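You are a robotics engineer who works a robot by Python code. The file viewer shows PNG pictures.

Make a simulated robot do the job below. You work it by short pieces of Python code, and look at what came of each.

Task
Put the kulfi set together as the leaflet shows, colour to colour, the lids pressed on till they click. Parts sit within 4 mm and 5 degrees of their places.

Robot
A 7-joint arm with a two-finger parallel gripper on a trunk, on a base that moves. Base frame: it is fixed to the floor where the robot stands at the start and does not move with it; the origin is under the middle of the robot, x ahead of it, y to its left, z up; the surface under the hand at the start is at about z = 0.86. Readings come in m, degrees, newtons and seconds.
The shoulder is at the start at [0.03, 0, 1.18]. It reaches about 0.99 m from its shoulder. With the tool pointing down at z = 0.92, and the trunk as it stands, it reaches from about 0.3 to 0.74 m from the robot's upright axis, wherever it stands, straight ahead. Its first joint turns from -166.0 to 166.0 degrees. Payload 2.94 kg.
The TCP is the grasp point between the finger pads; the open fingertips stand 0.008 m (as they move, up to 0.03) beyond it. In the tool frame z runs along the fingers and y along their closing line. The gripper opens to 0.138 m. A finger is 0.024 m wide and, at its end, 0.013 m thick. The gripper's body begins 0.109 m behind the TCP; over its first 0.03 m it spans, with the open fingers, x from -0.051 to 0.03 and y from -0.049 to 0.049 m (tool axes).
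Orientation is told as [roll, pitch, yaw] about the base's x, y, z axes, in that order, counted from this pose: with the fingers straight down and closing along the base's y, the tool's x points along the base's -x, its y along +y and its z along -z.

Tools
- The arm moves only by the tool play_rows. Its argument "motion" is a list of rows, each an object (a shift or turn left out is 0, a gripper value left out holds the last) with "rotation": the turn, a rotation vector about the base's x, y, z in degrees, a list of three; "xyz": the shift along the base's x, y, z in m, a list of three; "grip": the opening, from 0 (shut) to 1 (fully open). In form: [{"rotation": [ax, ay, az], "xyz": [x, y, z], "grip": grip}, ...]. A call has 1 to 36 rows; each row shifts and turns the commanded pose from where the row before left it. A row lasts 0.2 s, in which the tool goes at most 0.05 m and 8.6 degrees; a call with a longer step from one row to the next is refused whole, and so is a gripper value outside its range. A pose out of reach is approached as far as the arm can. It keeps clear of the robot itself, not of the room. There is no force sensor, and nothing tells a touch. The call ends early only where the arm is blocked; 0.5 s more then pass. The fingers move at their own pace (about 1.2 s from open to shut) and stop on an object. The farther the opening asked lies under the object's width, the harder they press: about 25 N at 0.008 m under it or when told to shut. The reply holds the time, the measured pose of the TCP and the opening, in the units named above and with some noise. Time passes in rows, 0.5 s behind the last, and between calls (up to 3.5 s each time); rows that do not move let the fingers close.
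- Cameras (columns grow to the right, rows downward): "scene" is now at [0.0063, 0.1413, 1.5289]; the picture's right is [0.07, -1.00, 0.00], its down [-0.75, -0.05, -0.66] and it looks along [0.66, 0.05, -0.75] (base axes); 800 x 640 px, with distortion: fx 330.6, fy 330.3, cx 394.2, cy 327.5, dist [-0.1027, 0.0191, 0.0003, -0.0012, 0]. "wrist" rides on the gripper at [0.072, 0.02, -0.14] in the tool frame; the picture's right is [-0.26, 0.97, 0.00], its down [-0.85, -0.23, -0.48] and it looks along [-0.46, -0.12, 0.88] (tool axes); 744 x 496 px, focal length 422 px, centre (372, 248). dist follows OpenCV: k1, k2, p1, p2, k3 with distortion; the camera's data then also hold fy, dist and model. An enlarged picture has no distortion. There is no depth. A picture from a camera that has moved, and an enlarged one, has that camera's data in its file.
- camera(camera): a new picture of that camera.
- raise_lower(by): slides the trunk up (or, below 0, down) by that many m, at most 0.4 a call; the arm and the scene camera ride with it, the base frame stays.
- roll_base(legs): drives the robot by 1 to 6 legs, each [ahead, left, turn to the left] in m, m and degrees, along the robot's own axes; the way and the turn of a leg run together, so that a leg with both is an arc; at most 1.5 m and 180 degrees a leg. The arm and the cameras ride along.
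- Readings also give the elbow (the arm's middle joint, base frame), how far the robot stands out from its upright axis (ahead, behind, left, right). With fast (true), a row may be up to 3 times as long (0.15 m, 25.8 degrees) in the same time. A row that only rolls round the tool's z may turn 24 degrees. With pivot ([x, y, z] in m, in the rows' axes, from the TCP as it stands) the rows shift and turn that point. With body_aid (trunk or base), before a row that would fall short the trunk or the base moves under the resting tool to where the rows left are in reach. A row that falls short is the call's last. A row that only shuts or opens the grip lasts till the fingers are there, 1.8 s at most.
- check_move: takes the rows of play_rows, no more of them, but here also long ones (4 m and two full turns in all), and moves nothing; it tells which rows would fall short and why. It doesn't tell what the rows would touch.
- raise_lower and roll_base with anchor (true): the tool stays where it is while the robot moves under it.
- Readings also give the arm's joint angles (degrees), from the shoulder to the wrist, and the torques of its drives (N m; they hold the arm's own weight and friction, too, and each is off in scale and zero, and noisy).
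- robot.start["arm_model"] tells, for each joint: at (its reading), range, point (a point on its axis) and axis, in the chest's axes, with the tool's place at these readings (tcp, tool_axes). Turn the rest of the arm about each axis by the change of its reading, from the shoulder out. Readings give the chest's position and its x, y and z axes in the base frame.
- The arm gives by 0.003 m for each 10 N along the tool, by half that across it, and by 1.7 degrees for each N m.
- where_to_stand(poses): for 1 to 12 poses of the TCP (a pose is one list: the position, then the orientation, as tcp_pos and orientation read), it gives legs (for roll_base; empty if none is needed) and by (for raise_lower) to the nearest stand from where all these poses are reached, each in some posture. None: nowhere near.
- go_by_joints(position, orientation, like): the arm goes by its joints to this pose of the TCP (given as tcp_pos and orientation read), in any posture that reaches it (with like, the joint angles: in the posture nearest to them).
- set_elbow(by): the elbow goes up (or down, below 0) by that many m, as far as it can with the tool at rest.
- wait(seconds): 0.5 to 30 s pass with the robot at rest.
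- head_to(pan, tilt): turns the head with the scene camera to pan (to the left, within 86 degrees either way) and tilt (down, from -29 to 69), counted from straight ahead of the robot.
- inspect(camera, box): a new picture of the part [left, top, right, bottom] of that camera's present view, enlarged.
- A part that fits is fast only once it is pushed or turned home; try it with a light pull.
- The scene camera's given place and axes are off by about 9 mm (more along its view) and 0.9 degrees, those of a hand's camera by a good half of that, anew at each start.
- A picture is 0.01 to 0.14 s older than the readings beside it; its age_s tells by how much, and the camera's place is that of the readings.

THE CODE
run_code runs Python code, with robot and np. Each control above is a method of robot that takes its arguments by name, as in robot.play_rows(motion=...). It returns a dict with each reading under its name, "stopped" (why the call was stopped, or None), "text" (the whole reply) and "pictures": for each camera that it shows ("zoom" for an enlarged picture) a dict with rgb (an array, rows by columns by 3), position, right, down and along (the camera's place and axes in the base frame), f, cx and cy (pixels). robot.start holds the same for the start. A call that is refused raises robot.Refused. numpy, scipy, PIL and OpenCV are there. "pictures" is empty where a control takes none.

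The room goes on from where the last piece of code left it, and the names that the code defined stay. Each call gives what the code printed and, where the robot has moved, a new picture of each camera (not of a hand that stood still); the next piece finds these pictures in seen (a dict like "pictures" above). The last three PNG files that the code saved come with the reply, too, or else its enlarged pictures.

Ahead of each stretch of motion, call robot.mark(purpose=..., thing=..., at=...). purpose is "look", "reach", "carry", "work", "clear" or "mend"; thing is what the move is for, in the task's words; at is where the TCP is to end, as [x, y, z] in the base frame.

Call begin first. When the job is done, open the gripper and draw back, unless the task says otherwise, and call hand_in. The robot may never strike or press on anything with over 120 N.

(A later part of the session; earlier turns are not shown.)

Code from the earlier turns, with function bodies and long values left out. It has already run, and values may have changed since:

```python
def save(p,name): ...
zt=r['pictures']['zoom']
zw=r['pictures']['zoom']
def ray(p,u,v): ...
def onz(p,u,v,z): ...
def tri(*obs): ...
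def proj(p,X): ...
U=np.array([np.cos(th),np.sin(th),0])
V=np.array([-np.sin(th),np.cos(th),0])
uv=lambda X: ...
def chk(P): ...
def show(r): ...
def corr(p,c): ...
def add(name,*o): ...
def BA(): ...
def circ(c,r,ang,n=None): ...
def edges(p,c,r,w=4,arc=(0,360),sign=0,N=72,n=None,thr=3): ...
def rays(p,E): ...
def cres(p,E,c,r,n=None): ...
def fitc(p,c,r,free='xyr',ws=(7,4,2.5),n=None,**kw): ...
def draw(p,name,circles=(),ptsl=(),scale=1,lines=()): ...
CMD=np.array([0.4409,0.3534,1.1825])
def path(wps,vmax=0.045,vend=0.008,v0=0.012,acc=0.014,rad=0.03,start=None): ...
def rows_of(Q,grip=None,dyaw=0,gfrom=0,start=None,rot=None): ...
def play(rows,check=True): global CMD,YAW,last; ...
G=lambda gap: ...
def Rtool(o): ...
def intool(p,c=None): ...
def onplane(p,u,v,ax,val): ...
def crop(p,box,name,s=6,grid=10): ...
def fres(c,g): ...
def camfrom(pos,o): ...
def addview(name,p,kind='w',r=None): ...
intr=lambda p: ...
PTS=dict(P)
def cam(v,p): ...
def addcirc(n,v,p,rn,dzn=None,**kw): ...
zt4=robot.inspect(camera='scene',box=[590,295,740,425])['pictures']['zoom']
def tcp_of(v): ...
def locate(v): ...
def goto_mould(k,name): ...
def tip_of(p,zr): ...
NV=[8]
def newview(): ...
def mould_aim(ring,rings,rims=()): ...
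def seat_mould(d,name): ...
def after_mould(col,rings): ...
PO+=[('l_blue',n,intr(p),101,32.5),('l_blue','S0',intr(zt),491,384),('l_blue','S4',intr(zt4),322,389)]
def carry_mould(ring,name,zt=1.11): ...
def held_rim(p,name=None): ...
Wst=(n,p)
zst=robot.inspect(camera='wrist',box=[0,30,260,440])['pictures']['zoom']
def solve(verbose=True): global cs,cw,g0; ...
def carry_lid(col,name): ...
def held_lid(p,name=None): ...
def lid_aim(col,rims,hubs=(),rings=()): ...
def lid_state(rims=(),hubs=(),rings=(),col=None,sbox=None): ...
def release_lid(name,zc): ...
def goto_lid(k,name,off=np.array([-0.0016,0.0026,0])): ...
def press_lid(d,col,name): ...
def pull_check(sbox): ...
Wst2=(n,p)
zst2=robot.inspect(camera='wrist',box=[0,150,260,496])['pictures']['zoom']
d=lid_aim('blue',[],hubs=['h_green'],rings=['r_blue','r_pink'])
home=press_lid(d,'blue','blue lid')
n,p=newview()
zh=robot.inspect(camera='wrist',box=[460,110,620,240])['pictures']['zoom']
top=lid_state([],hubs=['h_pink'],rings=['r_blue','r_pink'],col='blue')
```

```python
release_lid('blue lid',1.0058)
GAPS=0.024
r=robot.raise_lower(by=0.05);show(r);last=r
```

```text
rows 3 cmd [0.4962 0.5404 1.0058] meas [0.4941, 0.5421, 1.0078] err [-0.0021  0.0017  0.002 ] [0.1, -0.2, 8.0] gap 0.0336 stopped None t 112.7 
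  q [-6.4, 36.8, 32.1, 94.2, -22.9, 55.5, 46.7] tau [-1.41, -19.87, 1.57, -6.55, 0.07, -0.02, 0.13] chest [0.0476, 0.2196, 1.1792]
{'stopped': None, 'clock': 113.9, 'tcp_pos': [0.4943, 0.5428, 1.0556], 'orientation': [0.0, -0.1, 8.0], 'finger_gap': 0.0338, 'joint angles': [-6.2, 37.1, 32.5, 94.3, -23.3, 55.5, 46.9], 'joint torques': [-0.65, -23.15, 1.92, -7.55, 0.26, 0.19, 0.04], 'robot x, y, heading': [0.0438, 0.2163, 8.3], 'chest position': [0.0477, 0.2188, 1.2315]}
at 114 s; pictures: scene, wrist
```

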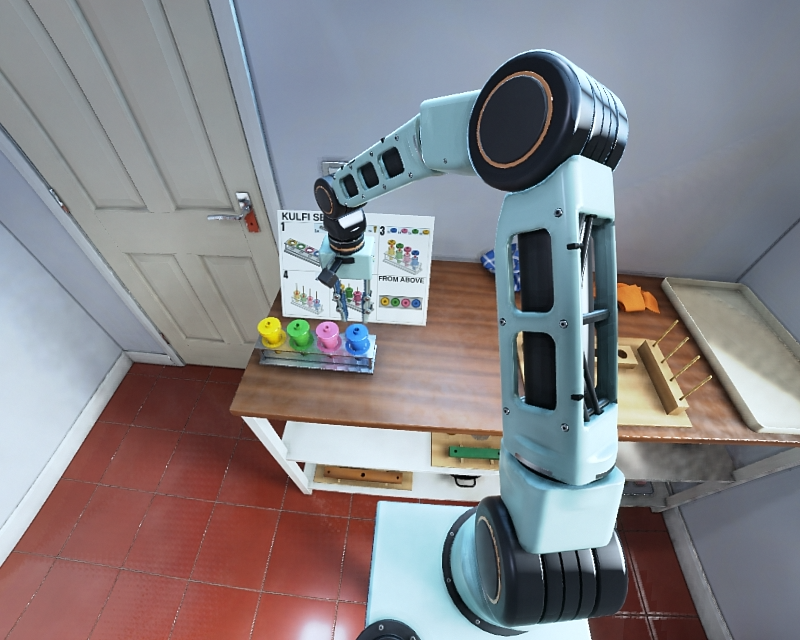

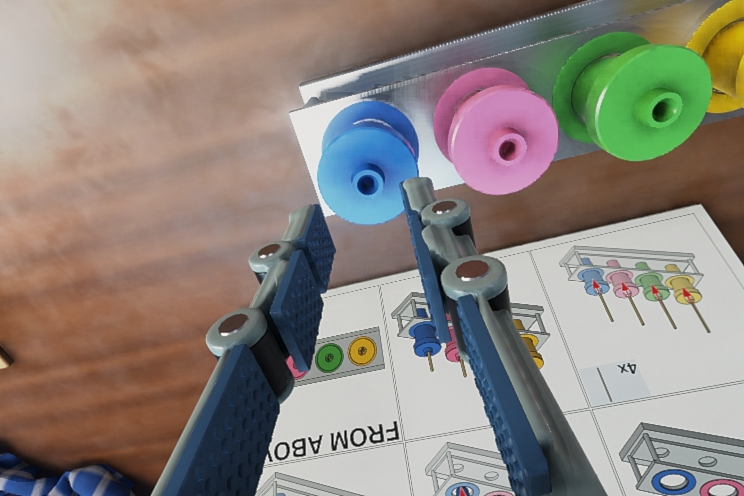

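```python
CMD=CMD+[0,0,0.05]
n,p=newview();PTS['h_blue'][2]=0.986
zh=robot.inspect(camera='wrist',box=[300,80,570,235])['pictures']['zoom']
zh2=robot.inspect(camera='wrist',box=[550,20,744,170])['pictures']['zoom']
for k,z in(('h_blue',zh),('h_pink',zh),('h_green',zh2)):addcirc(k,n,z,'r_hub',ws=(6,3,2));addcirc(k,n,z,'r_fun',ws=(4,3,2),sign=1)
addcirc('r_blue',n,zh,'r_ring',arc=(130,255),ws=(5,2.5))
S35=seen['scene'];addview('S35',S35,'s')
zq=robot.inspect(camera='scene',box=[250,300,385,385])['pictures']['zoom'];save(zq,'a.png')
zq2=robot.inspect(camera='scene',box=[625,305,735,425])['pictures']['zoom'];save(zq2,'b.png')
for k in('h_blue','h_pink','h_green','h_yel'):addcirc(k,'S35',zq,'r_fun',ws=(7,4,2),sign=1)
for k in('r_blue','r_pink','r_green','r_yel'):addcirc(k,'S35',zq,'r_ring',ws=(6,3,2),arc=(130,280))
tops=[((591,128),(510,69)),((624,181),(573,149)),((661,240),(642,238)),((702,303),(720,335))]
holes=[((535,236),(372,194)),((564,289),(422,271)),((594,347),(477,356)),((627,409),(537,450))]
for i in range(4):
    PTS['k_t%d'%i]=tri((cam('S0',zt),*tops[i][0]),(cam('S4',zt4),*tops[i][1]))[0];PTS['k_h%d'%i]=tri((cam('S0',zt),*holes[i][0]),(cam('S4',zt4),*holes[i][1]))[0]
    PO+=[('k_t%d'%i,'S0',intr(zt),*tops[i][0]),('k_t%d'%i,'S4',intr(zt4),*tops[i][1]),('k_h%d'%i,'S0',intr(zt),*holes[i][0]),('k_h%d'%i,'S4',intr(zt4),*holes[i][1])]
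a=Wst[0];PO+=[('k_t0',a,intr(zst),139,476),('k_t1',a,intr(zst),10,317),('k_h0',a,intr(zst),261,284),('k_h1',a,intr(zst),203,172),('k_h2',a,intr(zst),128,30),('blk_fr',a,intr(zst),343,136)]
a=Wst2[0];PO+=[('k_h3',a,intr(zst2),194,58),('k_h2',a,intr(zst2),299,239),('k_h1',a,intr(zst2),436,475),('blk_fr',a,intr(zst2),548,305)]
PO+=[('blk_fr','W0',intr(zw),165,343),('blk_fr','S0',intr(zt),477,306),('blk_fr','S4',intr(zt4),290,277)];PTS['blk_fr']=np.array([0.615,-0.19,0.895])
solve()
```

```text
h_blue W35 [0.4936 0.5439 0.986  0.008 ] e 0.00002 62
  h_blue W35 [0.4936 0.5439 0.986  0.0056] e 0.00001 72
  h_pink W35 [0.4844 0.6156 0.986  0.008 ] e 0.00002 64
  h_pink W35 [0.4844 0.6155 0.986  0.0055] e 0.00007 59
  h_green W35 [0.4748 0.6871 0.9857 0.008 ] e 0.00002 72
  h_green W35 [0.475  0.6868 0.9857 0.0053] e 0.00008 60
  r_blue W35 [0.4934 0.5448 0.9266 0.0311] e 0.00004 72
  h_blue S35 [0.4929 0.543  0.986  0.0054] e 0.00005 61
  h_pink S35 [0.4837 0.6144 0.986  0.0054] e 0.00006 62
  h_green S35 [0.4743 0.6856 0.9857 0.0054] e 0.00005 62
  h_yel S35 [0.4649 0.7581 0.9857 0.0054] e 0.00007 60
  r_blue S35 [0.4936 0.5441 0.9266 0.0311] e 0.00011 59
  r_pink S35 [0.484  0.6154 0.9267 0.031 ] e 0.00010 60
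  r_green S35 [0.4753 0.6872 0.9265 0.0316] e 0.00023 72
  r_yel S35 [0.4655 0.7584 0.9268 0.031 ] e 0.00008 63
rms 0.8676901429472318 cw [ 0.0028 -0.0025  0.0029 -0.0027 -0.0042  0.0017] sd [0.0002 0.0005 0.0011 0.0009 0.0008 0.0007] 
 g [0.0116 0.0337 0.0011 0.0131 0.0129 0.0366 0.0077 0.0284] {'r_in': 0.0207, 'r_ring': 0.0309, 'r_lid': 0.0263, 'dz_lid': -0.0086, 'r_hub': 0.008, 'r_fun': 0.0055}
h_blue [0.494  0.5435 0.9855] [0.0005 0.0002 0.0012]
h_green [0.4753 0.6862 0.9855] [0.0004 0.0003 0.0012]
h_pink [0.4848 0.6151 0.9856] [0.0004 0.0002 0.0012]
h_yel [0.4658 0.7586 0.9855] [0.0005 0.0003 0.0012]
k_h0 [ 0.6745 -0.2377  0.9142] [0.0022 0.0019 0.0035]
k_h1 [ 0.6086 -0.2213  0.9563] [0.0009 0.0008 0.0014]
k_h2 [ 0.5657 -0.2537  0.9137] [0.0008 0.0009 0.0017]
k_h3 [ 0.5111 -0.2606  0.9152] [0.0011 0.0019 0.0031]
k_t0 [ 0.6762 -0.239   1.0169] [0.0052 0.0047 0.0046]
k_t1 [ 0.6204 -0.2457  1.0174] [0.0015 0.0023 0.0024]
k_t2 [ 0.565  -0.2531  1.0184] [0.005  0.0047 0.0048]
k_t3 [ 0.5116 -0.2615  1.0189] [0.0043 0.0046 0.0046]
l_blue [ 0.546  -0.1891  0.8894] [0.0006 0.0005 0.0013]
l_green [ 0.5327 -0.072   0.8904] [0.0005 0.0003 0.0012]
l_pink [0.4857 0.001  0.8903] [0.0005 0.0003 0.0012]
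l_yel [0.5458 0.0546 0.8898] [0.0005 0.0003 0.0013]
leaf_BR [0.6481 0.3908 0.8656] [0.0043 0.0011 0.006 ]
r_blue [0.4935 0.5443 0.9268] [0.0004 0.0002 0.0012]
r_green [0.4751 0.6869 0.9268] [0.0004 0.0002 0.0012]
r_pink [0.4842 0.6157 0.9269] [0.0004 0.0002 0.0012]
r_yel [0.4656 0.7581 0.9271] [0.0005 0.0003 0.0012]
s_blue [0.4944 0.544  0.9738] [0.0004 0.0002 0.0012]
s_green [0.4752 0.6861 0.9739] [0.0004 0.0002 0.0012]
s_pink [0.4844 0.6149 0.9739] [0.0004 0.0002 0.0012]
s_yel [0.4657 0.7582 0.9743] [0.0005 0.0003 0.0012]
at 114 s; pictures: a.png, b.png
```

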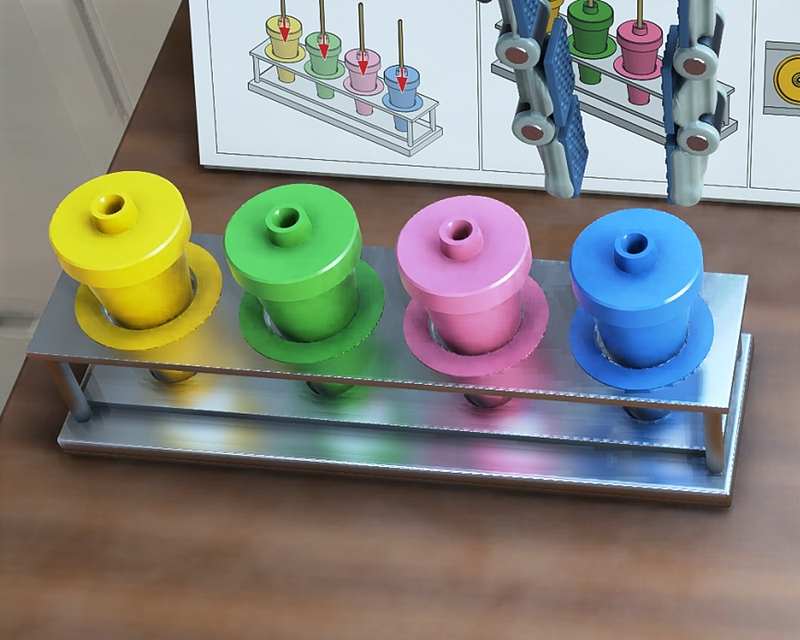

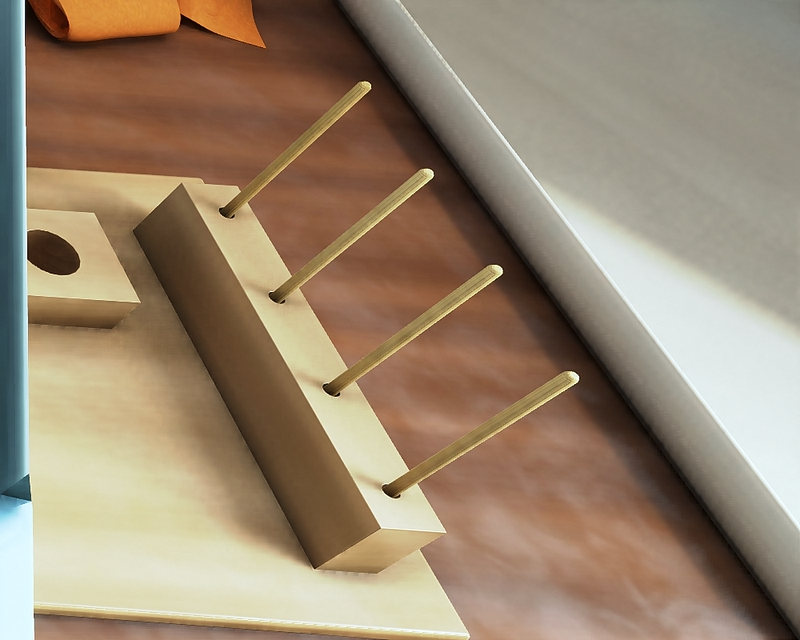

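```python
PO=[(('k_h0',)+o[1:]) if (o[0]=='k_h1' and o[1]==Wst2[0]) else o for o in PO];PTS['k_h1']=np.array([0.621,-0.246,0.914])
solve(False);print({k:PTS[k] for k in sorted(PTS) if k[:2]=='k_'})
OFF=np.array([-0.0017,0.0028,-0.0008])
def goto_stick_hover(i,wps=()):
    g=np.r_[PTS['k_t%d'%i][:2],1.025];c=g-OFF
    robot.mark(purpose='reach',thing='stick',at=g.round(4).tolist())
    return play(rows_of(path(list(wps)+[np.r_[c[:2],1.064]],vend=0.006,acc=0.012),grip=G(GAPS),gfrom=2))
r=goto_stick_hover(3)
```

```text
rms 0.7506248182193119 cw [ 0.0028 -0.0025  0.0029 -0.0027 -0.0043  0.0017] sd [0.0002 0.0005 0.0011 0.0009 0.0008 0.0007] 
 g [0.0116 0.0337 0.0011 0.0131 0.0129 0.0366 0.0077 0.0284] {'r_in': 0.0207, 'r_ring': 0.0309, 'r_lid': 0.0263, 'dz_lid': -0.0086, 'r_hub': 0.008, 'r_fun': 0.0055}
{'k_h0': array([ 0.675 , -0.2383,  0.9134]), 'k_h1': array([ 0.62  , -0.2455,  0.9143]), 'k_h2': array([ 0.5658, -0.2537,  0.9138]), 'k_h3': array([ 0.5114, -0.2611,  0.9144]), 'k_t0': array([ 0.6767, -0.2396,  1.0166]), 'k_t1': array([ 0.6205, -0.2461,  1.0173]), 'k_t2': array([ 0.5655, -0.2537,  1.0176]), 'k_t3': array([ 0.512 , -0.2621,  1.0181])}
rows 22 cmd [ 0.5137 -0.2649  1.064 ] meas [0.511, -0.2633, 1.0634] err [-0.0027  0.0016 -0.0006] [0.0, -0.1, 7.9] gap 0.024 stopped None t 118.8 
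  q [66.2, 54.7, 21.2, 56.0, -18.0, 72.0, -47.7] tau [-1.16, -29.36, 0.79, -8.15, 0.09, 0.1, 0.11] chest [0.0478, 0.2188, 1.232]
at 119 s; pictures: scene, wrist
```

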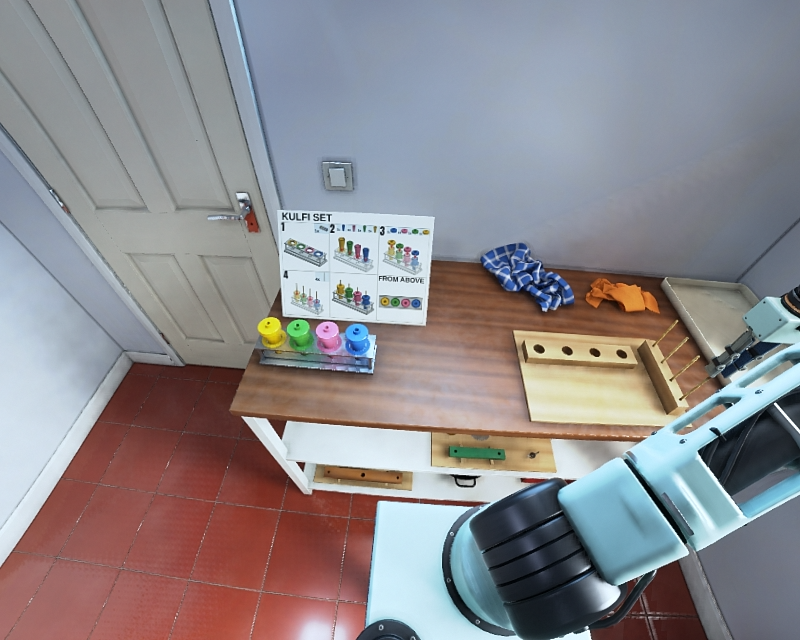

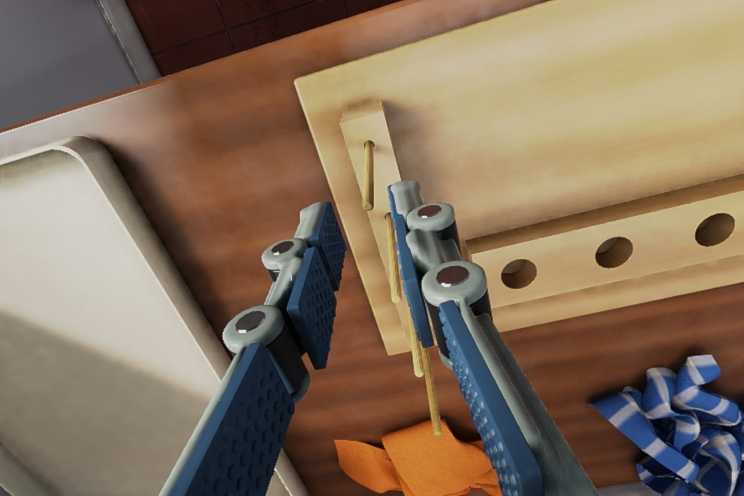

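```python
n,p=newview();nst=n
zk=robot.inspect(camera='wrist',box=[300,120,450,230])['pictures']['zoom'];save(zk,'a.png')
zk2=robot.inspect(camera='wrist',box=[340,270,500,450])['pictures']['zoom'];save(zk2,'b.png')
zk3=robot.inspect(camera='scene',box=[660,325,760,415])['pictures']['zoom'];save(zk3,'c.png')
print(proj(cam(n,zk),[PTS['k_t3'],PTS['k_h3']]),proj(cam(n,zk2),[PTS['k_t2'],PTS['k_t1'],PTS['k_t0']]))
```

```text
[[340.9451 392.658 ]
 [355.4982 115.7507]] [[310.6146  78.7067]
 [372.0817 284.8085]
 [417.3409 453.9891]]
at 119 s; pictures: a.png, b.png, c.png
```

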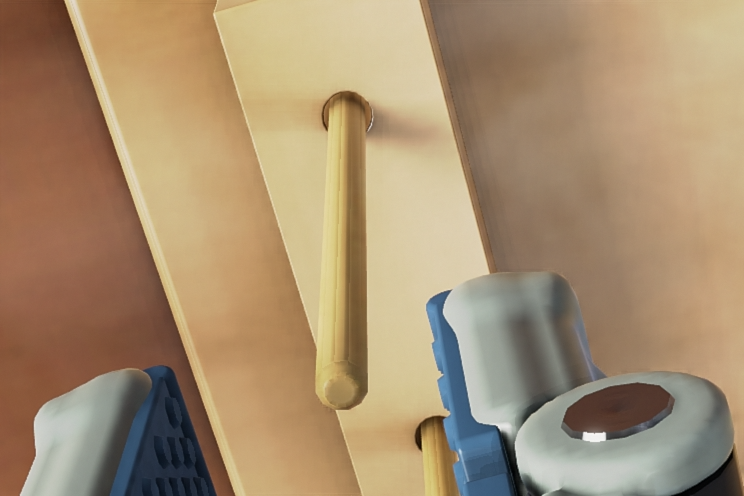

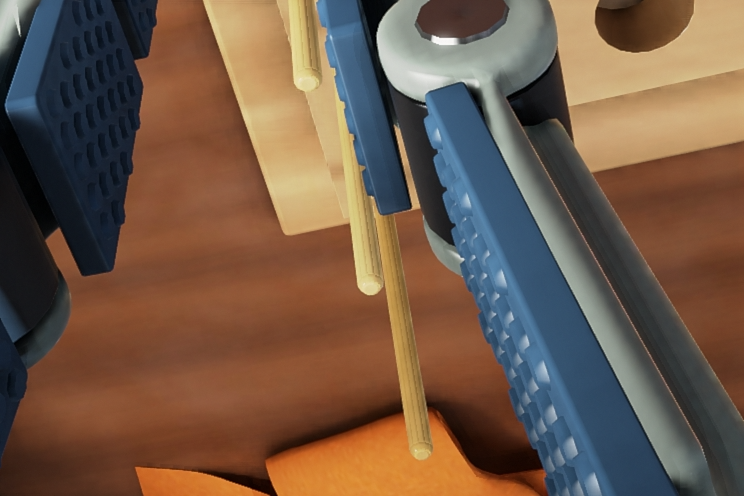

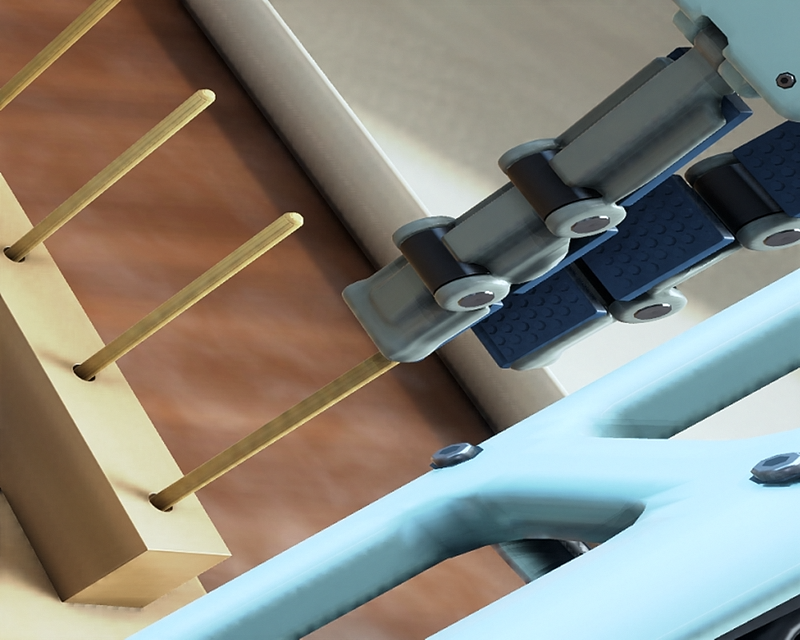

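```python
PO+=[('k_t3',n,intr(zk),340,392),('k_h3',n,intr(zk),347,116),('k_t2',n,intr(zk2),307,80),('k_t1',n,intr(zk2),369,286),('k_t0',n,intr(zk2),421,451)]
for i,(a,b) in enumerate([((367,86),(228,212)),((430,174),(277,296)),((498,270),(331,389)),((574,377),(392,490))]):PO+=[('k_t%d'%i,'S35',intr(zq2),*a),('k_h%d'%i,'S35',intr(zq2),*b)]
solve(False);print({k:PTS[k] for k in sorted(PTS) if k[:2]=='k_'})
t,R=locate(n)
d=np.r_[PTS['k_t3'][:2],PTS['k_t3'][2]+0.007]-t;print(d)
r=play(rows_of(path([CMD+d],vmax=0.018,v0=0.01,vend=0.005,acc=0.008))+[{'grip':0.0}])
zk=robot.inspect(camera='wrist',box=[300,130,450,280])['pictures']['zoom'];save(zk,'a.png')
```

```text
rms 0.7480530564465874 cw [ 0.0028 -0.0025  0.0028 -0.0027 -0.0041  0.0016] sd [0.0002 0.0005 0.0011 0.0008 0.0008 0.0007] 
 g [0.0116 0.0337 0.0011 0.0131 0.0129 0.0366 0.0077 0.0284] {'r_in': 0.0207, 'r_ring': 0.0309, 'r_lid': 0.0263, 'dz_lid': -0.0086, 'r_hub': 0.008, 'r_fun': 0.0055}
{'k_h0': array([ 0.6747, -0.2383,  0.9137]), 'k_h1': array([ 0.6198, -0.2454,  0.9146]), 'k_h2': array([ 0.5657, -0.2537,  0.914 ]), 'k_h3': array([ 0.5117, -0.2618,  0.9137]), 'k_t0': array([ 0.675 , -0.2384,  1.0177]), 'k_t1': array([ 0.6205, -0.2463,  1.0173]), 'k_t2': array([ 0.5657, -0.2541,  1.0177]), 'k_t3': array([ 0.5117, -0.2619,  1.0186])}
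located W36 [ 0.5103 -0.2623  1.0626] t-CMD [-0.0034  0.0027 -0.0014] axis [ 0.0012 -0.     -1.    ] rms 0.47
[ 0.0014  0.0004 -0.037 ]
rows 5 cmd [ 0.5151 -0.2645  1.027 ] meas [0.5114, -0.2619, 1.0252] err [-0.0037  0.0026 -0.0018] [0.0, -0.1, 7.9] gap 0.0056 stopped None t 120.5 
  q [65.9, 57.1, 20.4, 57.7, -18.4, 67.9, -47.2] tau [-0.58, -30.64, 1.24, -7.96, 0.09, 0.11, 0.12] chest [0.0478, 0.2188, 1.232]
at 121 s; pictures: scene, wrist, a.png
```

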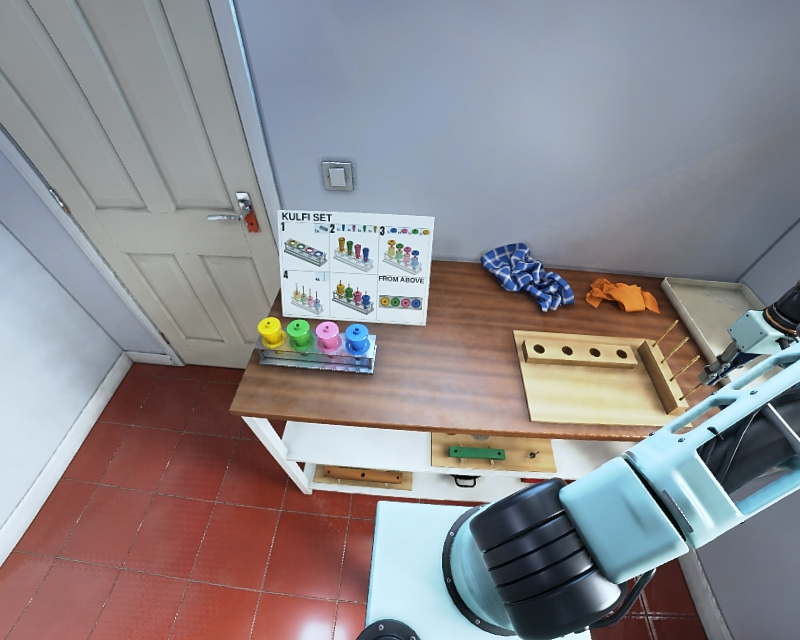

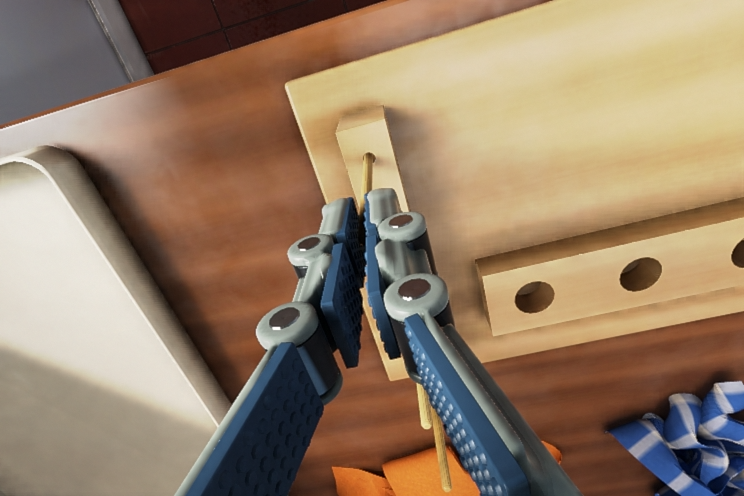

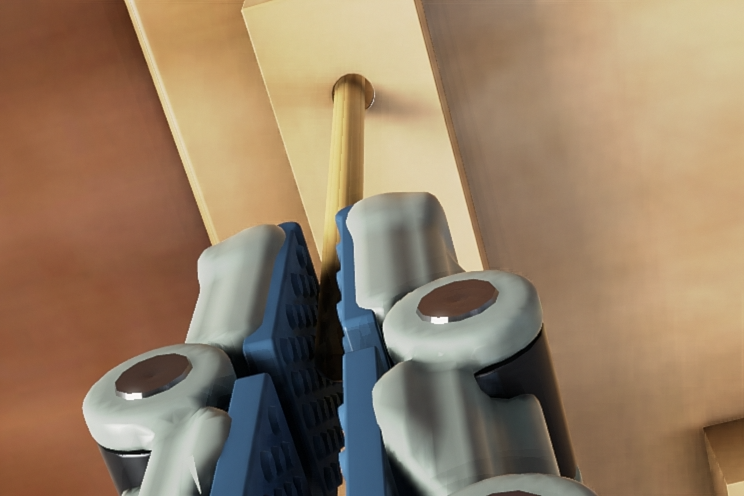

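```python
n,p=newview();PO+=[('k_h3',n,intr(zk),353,93)];tg,Rg=locate(n)
print('top in tool',Rg.T@(PTS['k_t3']-tg),'hole in tool',Rg.T@(PTS['k_h3']-tg))
OFF=np.array([-0.0022,0.003,-0.001])
def carry_stick(col):
    g=np.r_[PTS['h_'+col][:2],1.03];robot.mark(purpose='carry',thing='stick',at=g.round(4).tolist());c=g-OFF
    return play(rows_of(path([np.r_[CMD[:2],1.125],np.r_[PTS['r_blue'][:2]-0.25*V[:2]-0.02*U[:2],1.168],np.r_[c[:2],1.168],np.r_[c[:2],1.158]],rad=[0.038,0.1,0.009],v0=0.008,vend=0.005,acc=0.010)))
r=carry_stick('yel')
```

```text
located W37 [ 0.5125 -0.2624  1.026 ] t-CMD [-0.0027  0.0022 -0.0011] axis [ 0.0018 -0.0011 -1.    ] rms 0.84
top in tool [0.0007 0.0006 0.0074] hole in tool [0.0009 0.0008 0.1123]
rows 29 cmd [0.468  0.7556 1.158 ] meas [0.4656, 0.7585, 1.1556] err [-0.0024  0.0029 -0.0024] [0.0, -0.1, 7.9] gap 0.0056 stopped None t 126.7 
  q [-33.8, 56.2, 35.9, 41.1, -29.3, 88.6, 56.6] tau [-0.45, -30.72, 2.0, -7.23, 0.26, -0.02, 0.09] chest [0.0478, 0.2187, 1.2318]
at 127 s; pictures: scene, wrist
```

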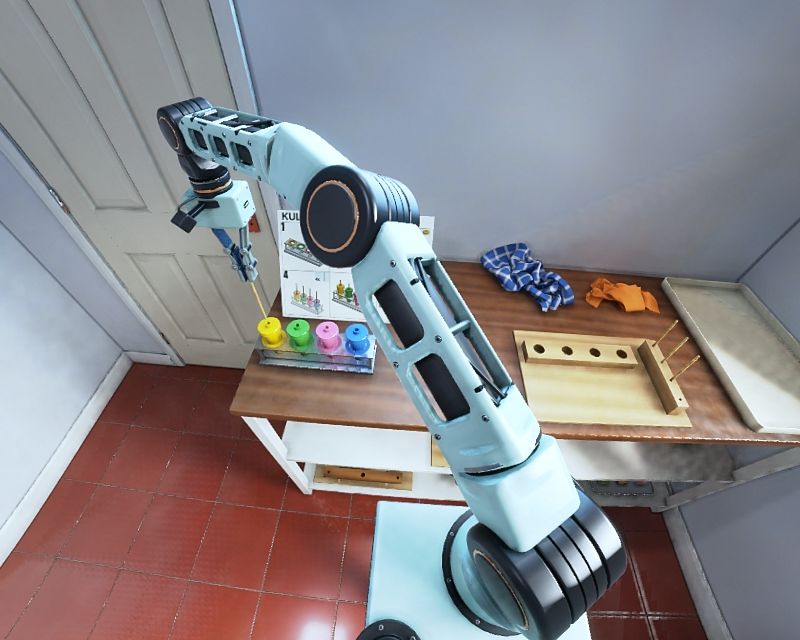

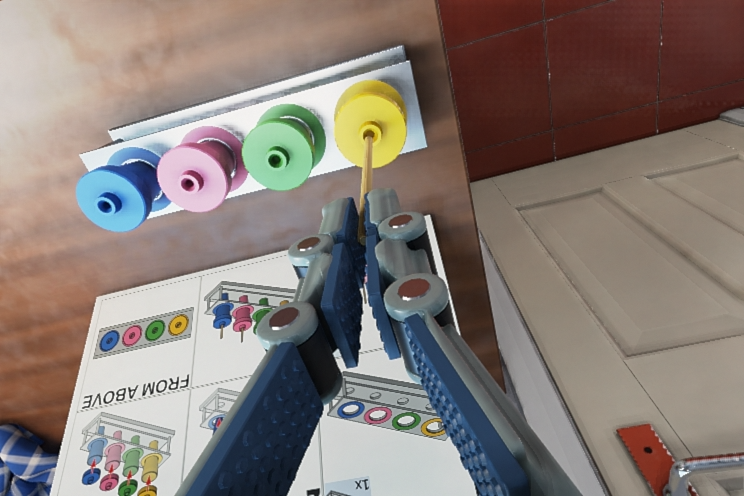

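```python
def stick_views(col,sbox,hubs):
    global nW,nS,zA,zB,zC,zD
    nW,p=newview();nS='S'+nW[1:];addview(nS,seen['scene'],'s')
    zA=robot.inspect(camera='wrist',box=[308,90,432,173])['pictures']['zoom']
    zD=robot.inspect(camera='wrist',box=[308,175,432,258])['pictures']['zoom']
    zB=robot.inspect(camera='scene',box=sbox)['pictures']['zoom']
    for k in hubs:
        u_,v_=proj(cam(nW,p),PTS[k])[0]
        if 20<u_<724 and k!='h_'+col:
            b=[int(np.clip(u_-60,0,620)),int(max(v_-40,0))];z=robot.inspect(camera='wrist',box=b+[b[0]+124,b[1]+83])['pictures']['zoom']
            addcirc(k,nW,z,'r_hub',ws=(9,5,2.5))
    locate(nW);addcirc('h_'+col,nW,zA,'r_hub',ws=(5,3,2),arc=(50,320))
    for k in hubs:
        u_,v_=proj(cam(nS,zB),PTS[k])[0]
        if 30<u_<770:addcirc(k,nS,zB,'r_fun',ws=(8,4,2),sign=1)
    t,R=locate(nW);locate(nS)
    save(zA,'a.png');save(zB,'b.png');save(zD,'c.png');return t,R
t,R=stick_views('yel',[230,270,365,350],['h_yel','h_green','h_pink','h_blue'])
```

```text
h_green W38 [0.4752 0.687  0.9854 0.008 ] e 0.00001 72
  h_pink W38 [0.4848 0.6159 0.9855 0.008 ] e 0.00001 72
  h_blue W38 [0.494  0.5443 0.9853 0.008 ] e 0.00001 71
located W38 [0.4657 0.7581 1.1563] t-CMD [-0.0023  0.0025 -0.0017] axis [ 0.0016 -0.0011 -1.    ] rms 0.17
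  h_yel W38 [0.4659 0.7588 0.9855 0.008 ] e 0.00001 72
  h_yel S38 [0.4655 0.7584 0.9855 0.0053] e 0.00015 64
  h_green S38 [0.475  0.686  0.9854 0.0054] e 0.00009 61
  h_pink S38 [0.4845 0.6149 0.9855 0.0054] e 0.00005 61
  h_blue S38 [0.4938 0.5435 0.9853 0.0054] e 0.00004 63
located W38 [0.4657 0.7581 1.156 ] t-CMD [-0.0022  0.0025 -0.002 ] axis [ 0.0016 -0.0017 -1.    ] rms 0.25
located S38 [0.1373 0.3827 1.4605] t-CMD [-0.3307 -0.3729  0.3025] axis [ 0.9165  0.1982 -0.3474] rms 0.31
at 127 s; pictures: a.png, b.png, c.png
```

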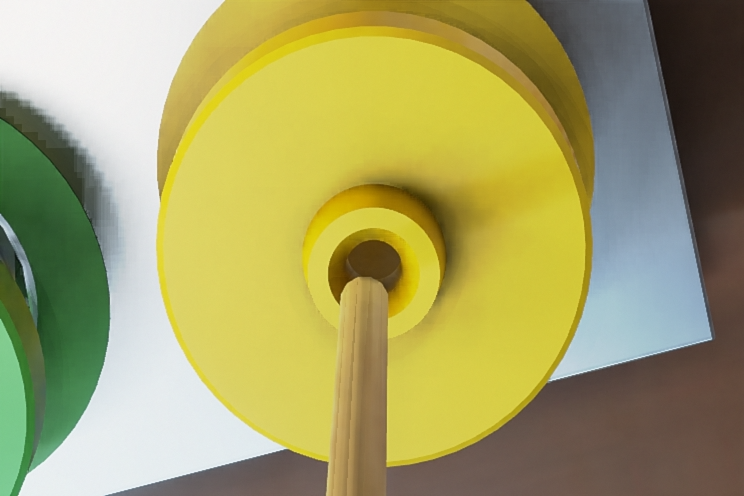

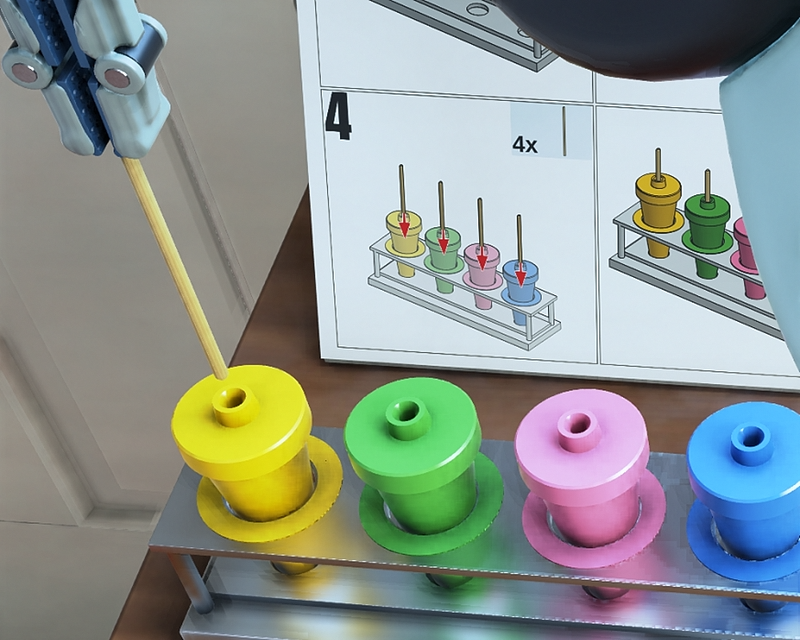

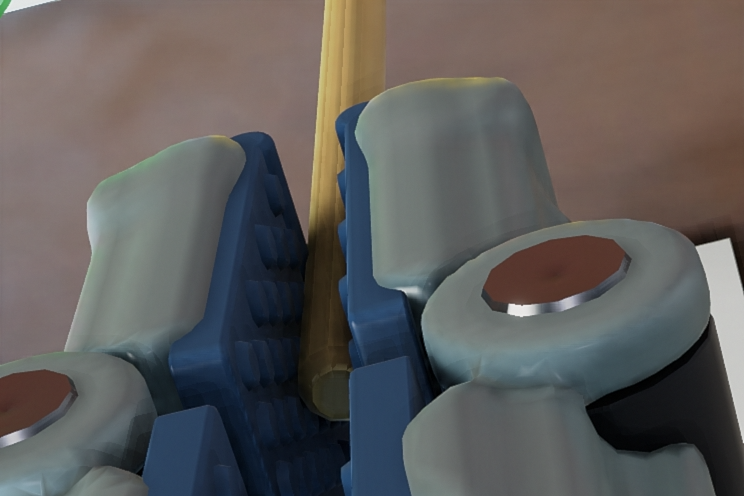

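```python
def stick_geom(col,tipA,tipB,topD,lineB):
    t,R=tcp_of(nW);pa,pb,pd=cam(nW,zA),cam(nS,zB),cam(nW,zD)
    tip,e=tri((pa,*tipA),(pb,*tipB));print('tip',tip,e,'in tool',R.T@(tip-t),'tip-hub',tip-PTS['h_'+col])
    topt=onplane(intool(zD),*topD,1,0.0);print('top in tool (y=0)',topt,'(z=.0074)',onplane(intool(zD),*topD,2,0.0074))
    top=t+R@onplane(intool(zD),*topD,2,0.0074);ax=(top-tip);L=np.linalg.norm(ax);print('len',L,'lean deg (x,y)',np.degrees(ax[:2]/L))
    print('scene check',proj(pb,[tip+ax*f for f in(0.8,0.85,0.9)]),lineB)
    return tip,top
tip,top=stick_geom('yel',(364.5,300),(220,373),(337,393),(131,160))
```

```text
tip [0.4644 0.758  1.0027] [0.0, 0.0] in tool [0.0015 0.0004 0.1533] tip-hub [-0.0014 -0.0006  0.0172]
top in tool (y=0) [0.0014 0.     0.0052] (z=.0074) [ 0.0003 -0.0004  0.0074]
len 0.14587996991632643 lean deg (x,y) [ 0.4375 -0.1194]
scene check [[128.7038 156.7788]
 [122.2021 141.3852]
 [115.5931 125.7376]] (131, 160)
at 127 s; pictures: none, as the robot has not moved
```

```python
def feed(tip,col,depth=0.022):
    d=PTS['h_'+col]-tip;h=-d[2]-0.0015
    tgt=CMD+[d[0],d[1],-h-depth]
    r=play(rows_of(path([[tgt[0],tgt[1],CMD[2]-0.006],tgt],vmax=0.008,v0=0.004,vend=0.006,acc=0.002,rad=0.002)))
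    z=robot.inspect(camera='wrist',box=[308,110,432,258])['pictures']['zoom'];save(z,'a.png');return h
c_h=CMD.copy();h=feed(tip,'yel');print(h)
```

```text
rows 6 cmd [0.4693 0.7563 1.1203] meas [0.4659, 0.7593, 1.1187] err [-0.0034  0.003  -0.0016] [0.0, -0.1, 7.9] gap 0.0056 stopped None t 128.3 
  q [-32.8, 57.2, 35.1, 45.8, -29.3, 83.4, 57.5] tau [-0.46, -29.94, 1.83, -8.02, 0.18, 0.1, 0.03] chest [0.0478, 0.2188, 1.2318]
0.015668031746997546
at 128 s; pictures: scene, wrist, a.png
```

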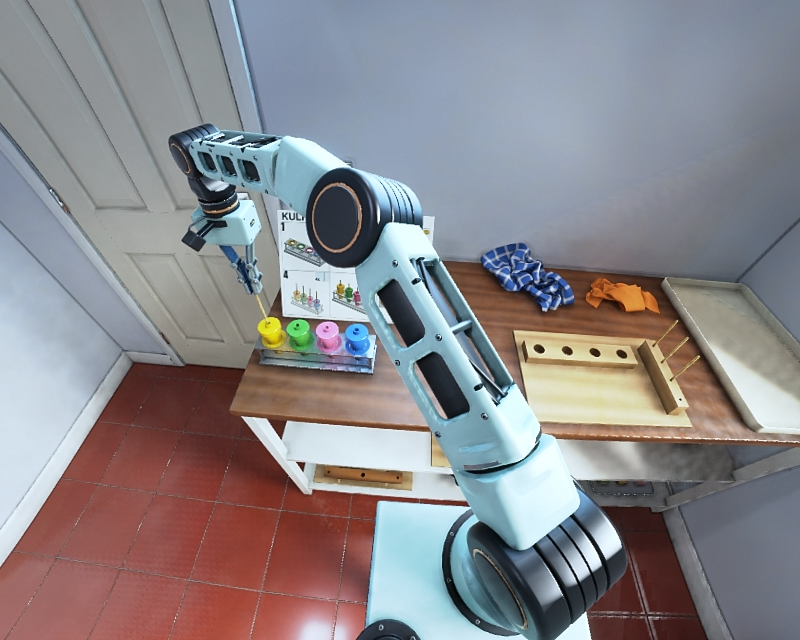

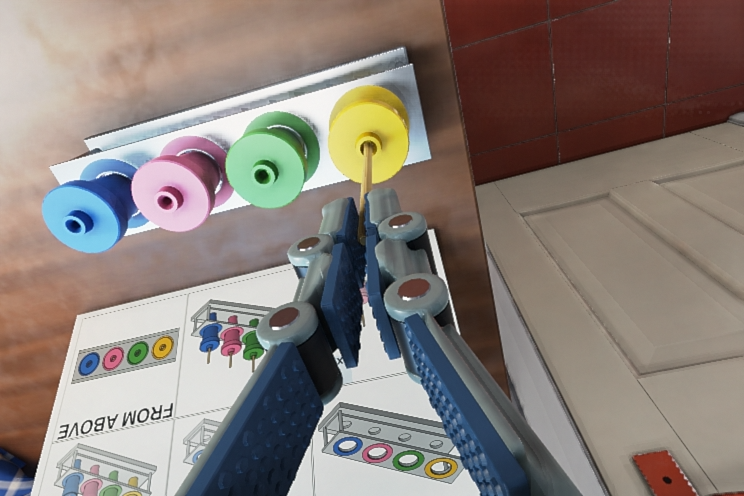

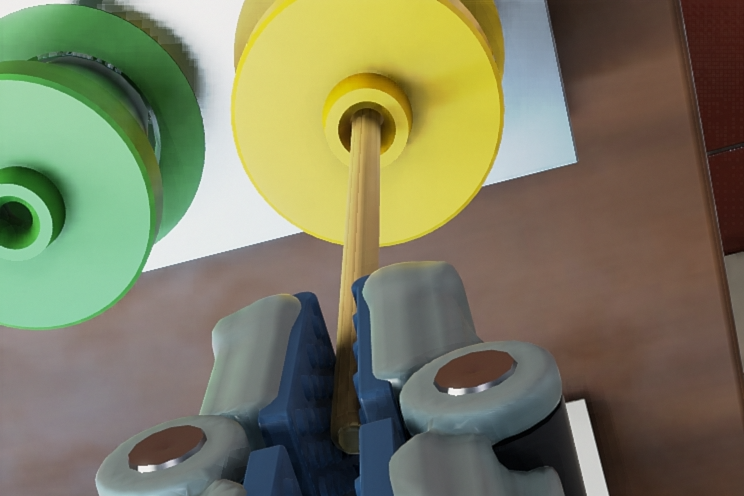

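```python
r=play(rows_of(path([CMD+[-0.0005,0,-0.0875]],vmax=0.02,v0=0.01,vend=0.002,acc=0.004)))
z=robot.inspect(camera='wrist',box=[308,150,432,258])['pictures']['zoom'];save(z,'a.png')
zD2=robot.inspect(camera='wrist',box=[308,175,432,258])['pictures']['zoom'];save(zD2,'c.png')
save(robot.inspect(camera='scene',box=[230,290,340,370])['pictures']['zoom'],'b.png')
```

```text
rows 8 cmd [0.4688 0.7563 1.0328] meas [0.4653, 0.7585, 1.0336] err [-0.0035  0.0022  0.0008] [0.1, -0.2, 8.0] gap 0.0056 stopped None t 130.1 
  q [-31.1, 61.3, 35.3, 53.4, -32.2, 73.2, 60.3] tau [-0.63, -26.72, 1.71, -6.28, 0.17, -0.04, 0.06] chest [0.0474, 0.2184, 1.2316]
at 130 s; pictures: scene, wrist, a.png, c.png, b.png
```

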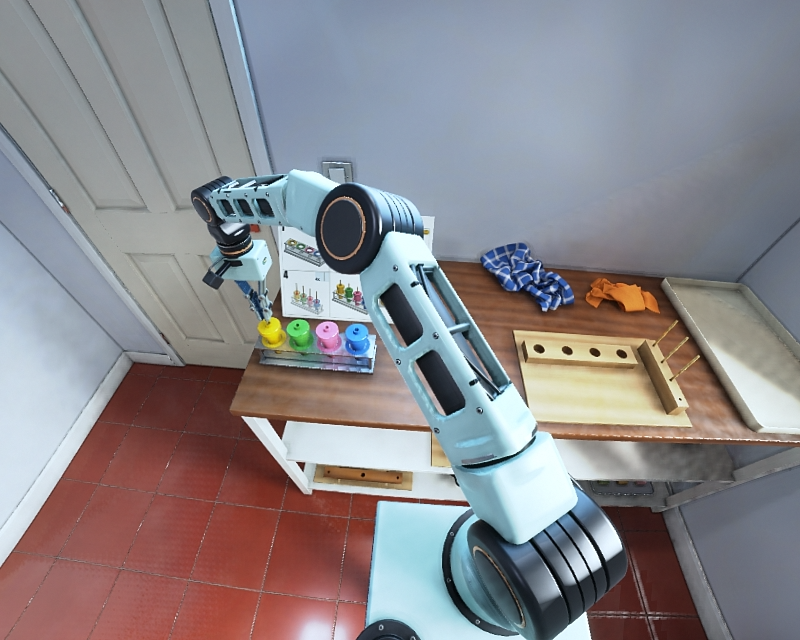

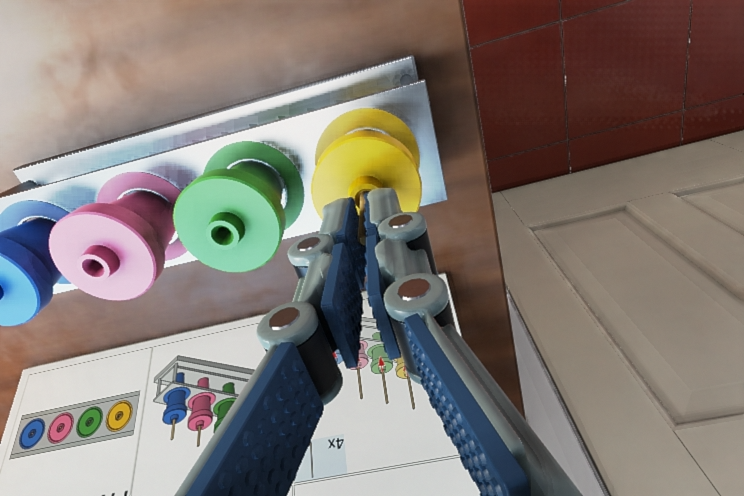

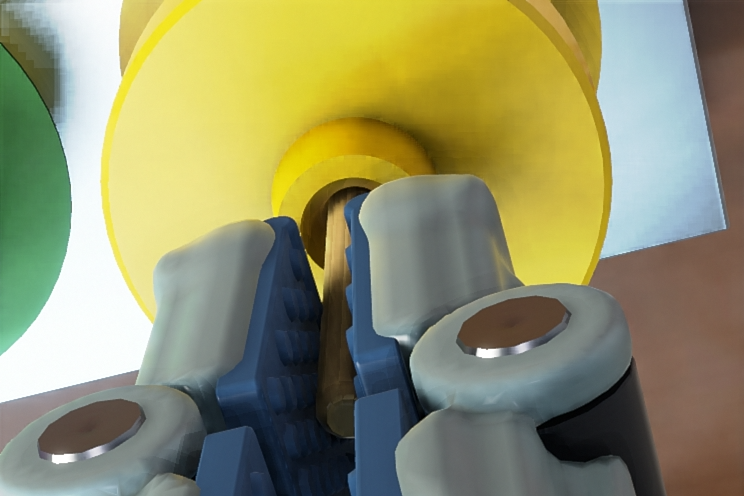

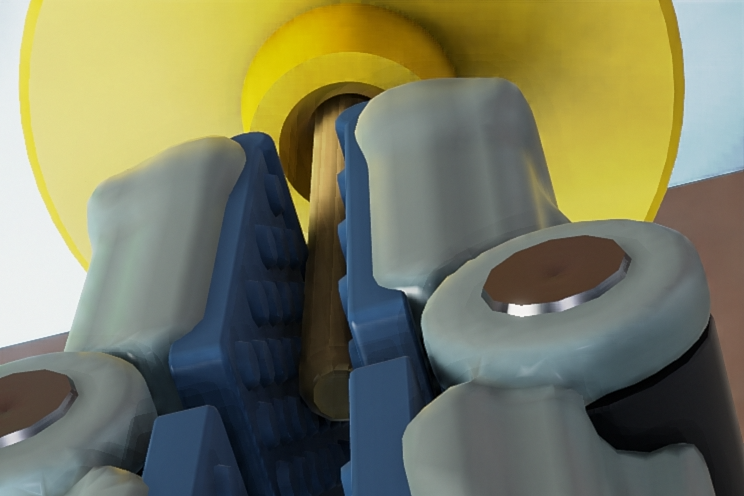

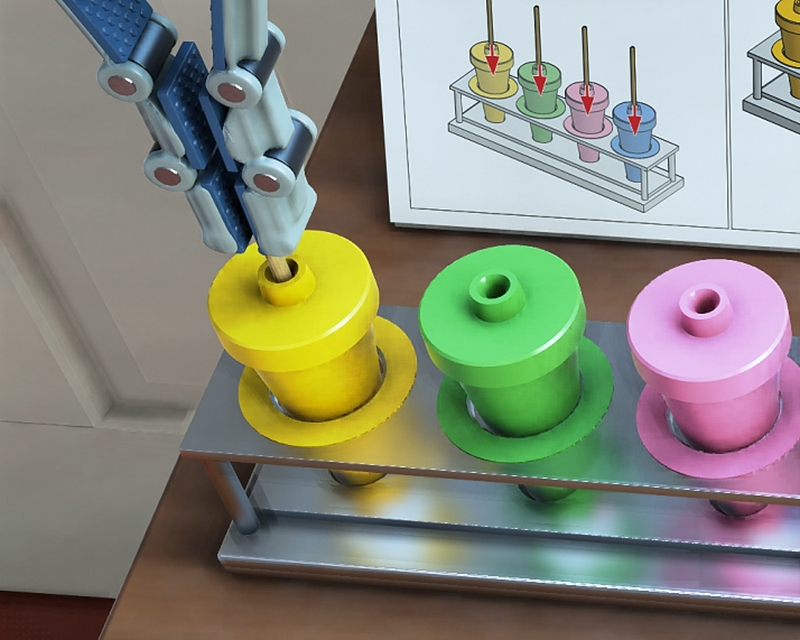

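```python
def release_stick(dz=0.0015):
    robot.mark(purpose='clear',thing='stick',at=[round(float(a),4) for a in (CMD[0]+OFF[0],CMD[1]+OFF[1],1.075)])
    return play(([{'xyz':[0,0,dz]}] if dz else [])+[{'grip':G(GAPS)}])
def goto_stick(i,off=np.array([-0.003,0.0024,-0.0013])):
    g=np.r_[PTS['k_t%d'%i][:2],1.0254];c=g-off
    robot.mark(purpose='reach',thing='stick',at=g.round(4).tolist())
    wps=([np.r_[CMD[:2],1.088]] if CMD[2]<1.06 else [])+[np.r_[c[:2],1.08],c]
    return play(rows_of(path(wps,rad=0.026,v0=0.01,vend=0.005,acc=0.011))+[{'grip':0.0}])
release_stick()
z=robot.inspect(camera='wrist',box=[308,150,432,258])['pictures']['zoom'];save(z,'b.png')
r=goto_stick(2)
zk=robot.inspect(camera='wrist',box=[300,130,450,280])['pictures']['zoom'];save(zk,'a.png')
zl2=robot.inspect(camera='scene',box=[250,265,390,380])['pictures']['zoom'];save(zl2,'c.png')
```

```text
rows 2 cmd [0.4688 0.7563 1.0343] meas [0.4654, 0.7583, 1.0334] err [-0.0034  0.002  -0.0009] [0.1, -0.1, 7.9] gap 0.024 stopped None t 130.9 
  q [-31.0, 61.2, 35.3, 53.6, -32.1, 73.2, 60.2] tau [-0.55, -31.27, 2.28, -7.51, 0.18, 0.09, 0.08] chest [0.0477, 0.2187, 1.2315]
rows 30 cmd [ 0.5687 -0.2565  1.0267] meas [0.5668, -0.2538, 1.0256] err [-0.0019  0.0027 -0.0011] [0.1, -0.1, 8.0] gap 0.0057 stopped None t 137.8 
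  q [62.1, 65.4, 27.7, 42.7, -25.8, 76.1, -43.1] tau [-0.72, -31.58, 1.64, -7.67, 0.13, 0.07, 0.09] chest [0.0478, 0.2188, 1.2318]
at 138 s; pictures: scene, wrist, b.png, a.png, c.png
```

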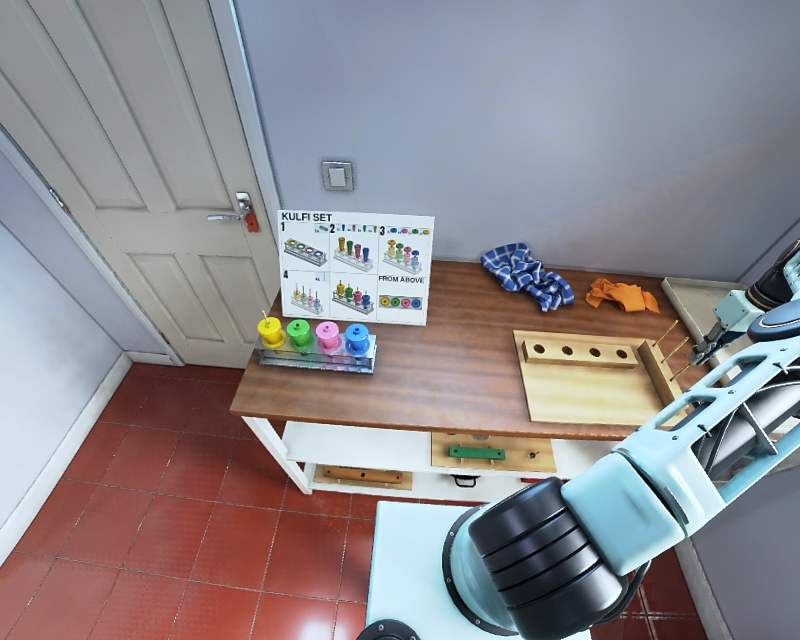

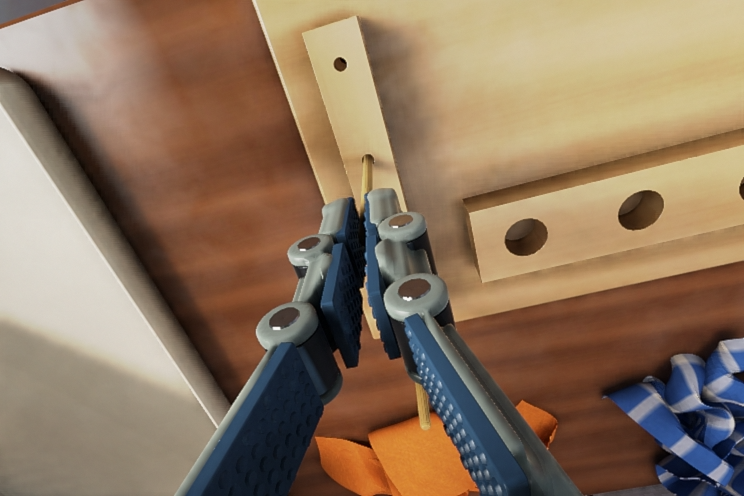

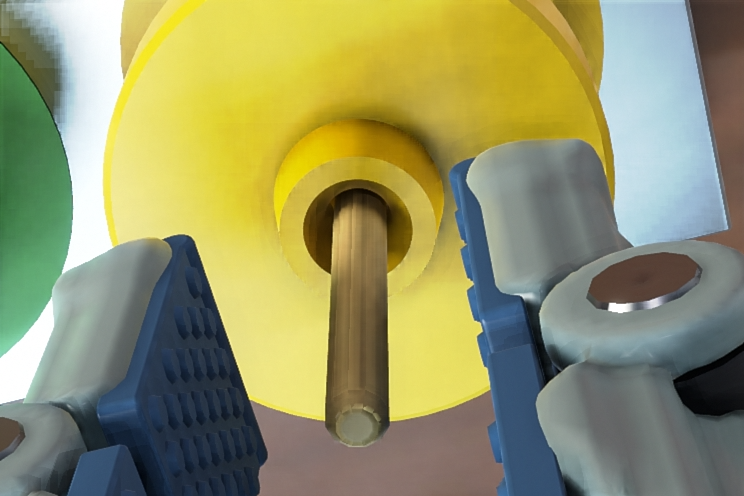

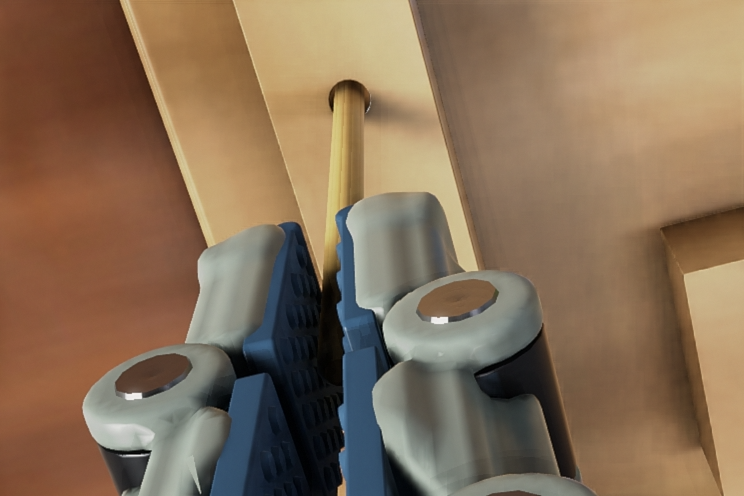

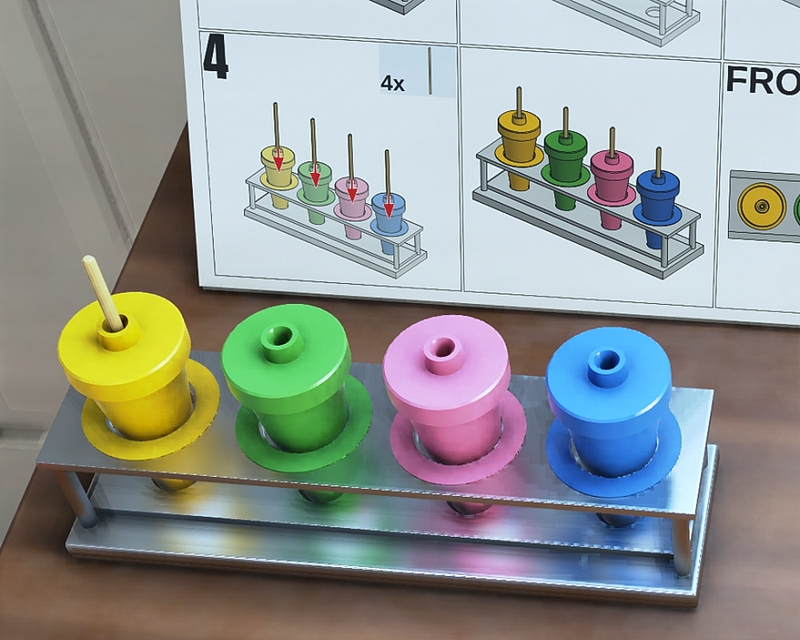

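```python
OFF=np.array([-0.0030,0.0024,-0.001])
def carry_stick(col):
    g=np.r_[PTS['h_'+col][:2],1.033];robot.mark(purpose='carry',thing='stick',at=g.round(4).tolist());c=g-OFF
    return play(rows_of(path([np.r_[CMD[:2],1.113],np.r_[PTS['r_blue'][:2]-0.25*V[:2]-0.02*U[:2],1.165],np.r_[c[:2],1.165],np.r_[c[:2],1.156]],rad=[0.032,0.1,0.008],v0=0.008,vend=0.005,acc=0.010)))
r=carry_stick('green')
```

```text
rows 28 cmd [0.4783 0.6839 1.156 ] meas [0.4759, 0.6859, 1.156] err [-0.0024  0.002  -0.    ] [0.1, -0.1, 7.9] gap 0.0057 stopped None t 143.9 
  q [-20.1, 46.6, 41.8, 63.0, -29.5, 80.1, 57.3] tau [-0.77, -27.28, 2.68, -7.5, 0.27, -0.05, 0.02] chest [0.0478, 0.2187, 1.2316]
at 144 s; pictures: scene, wrist
```

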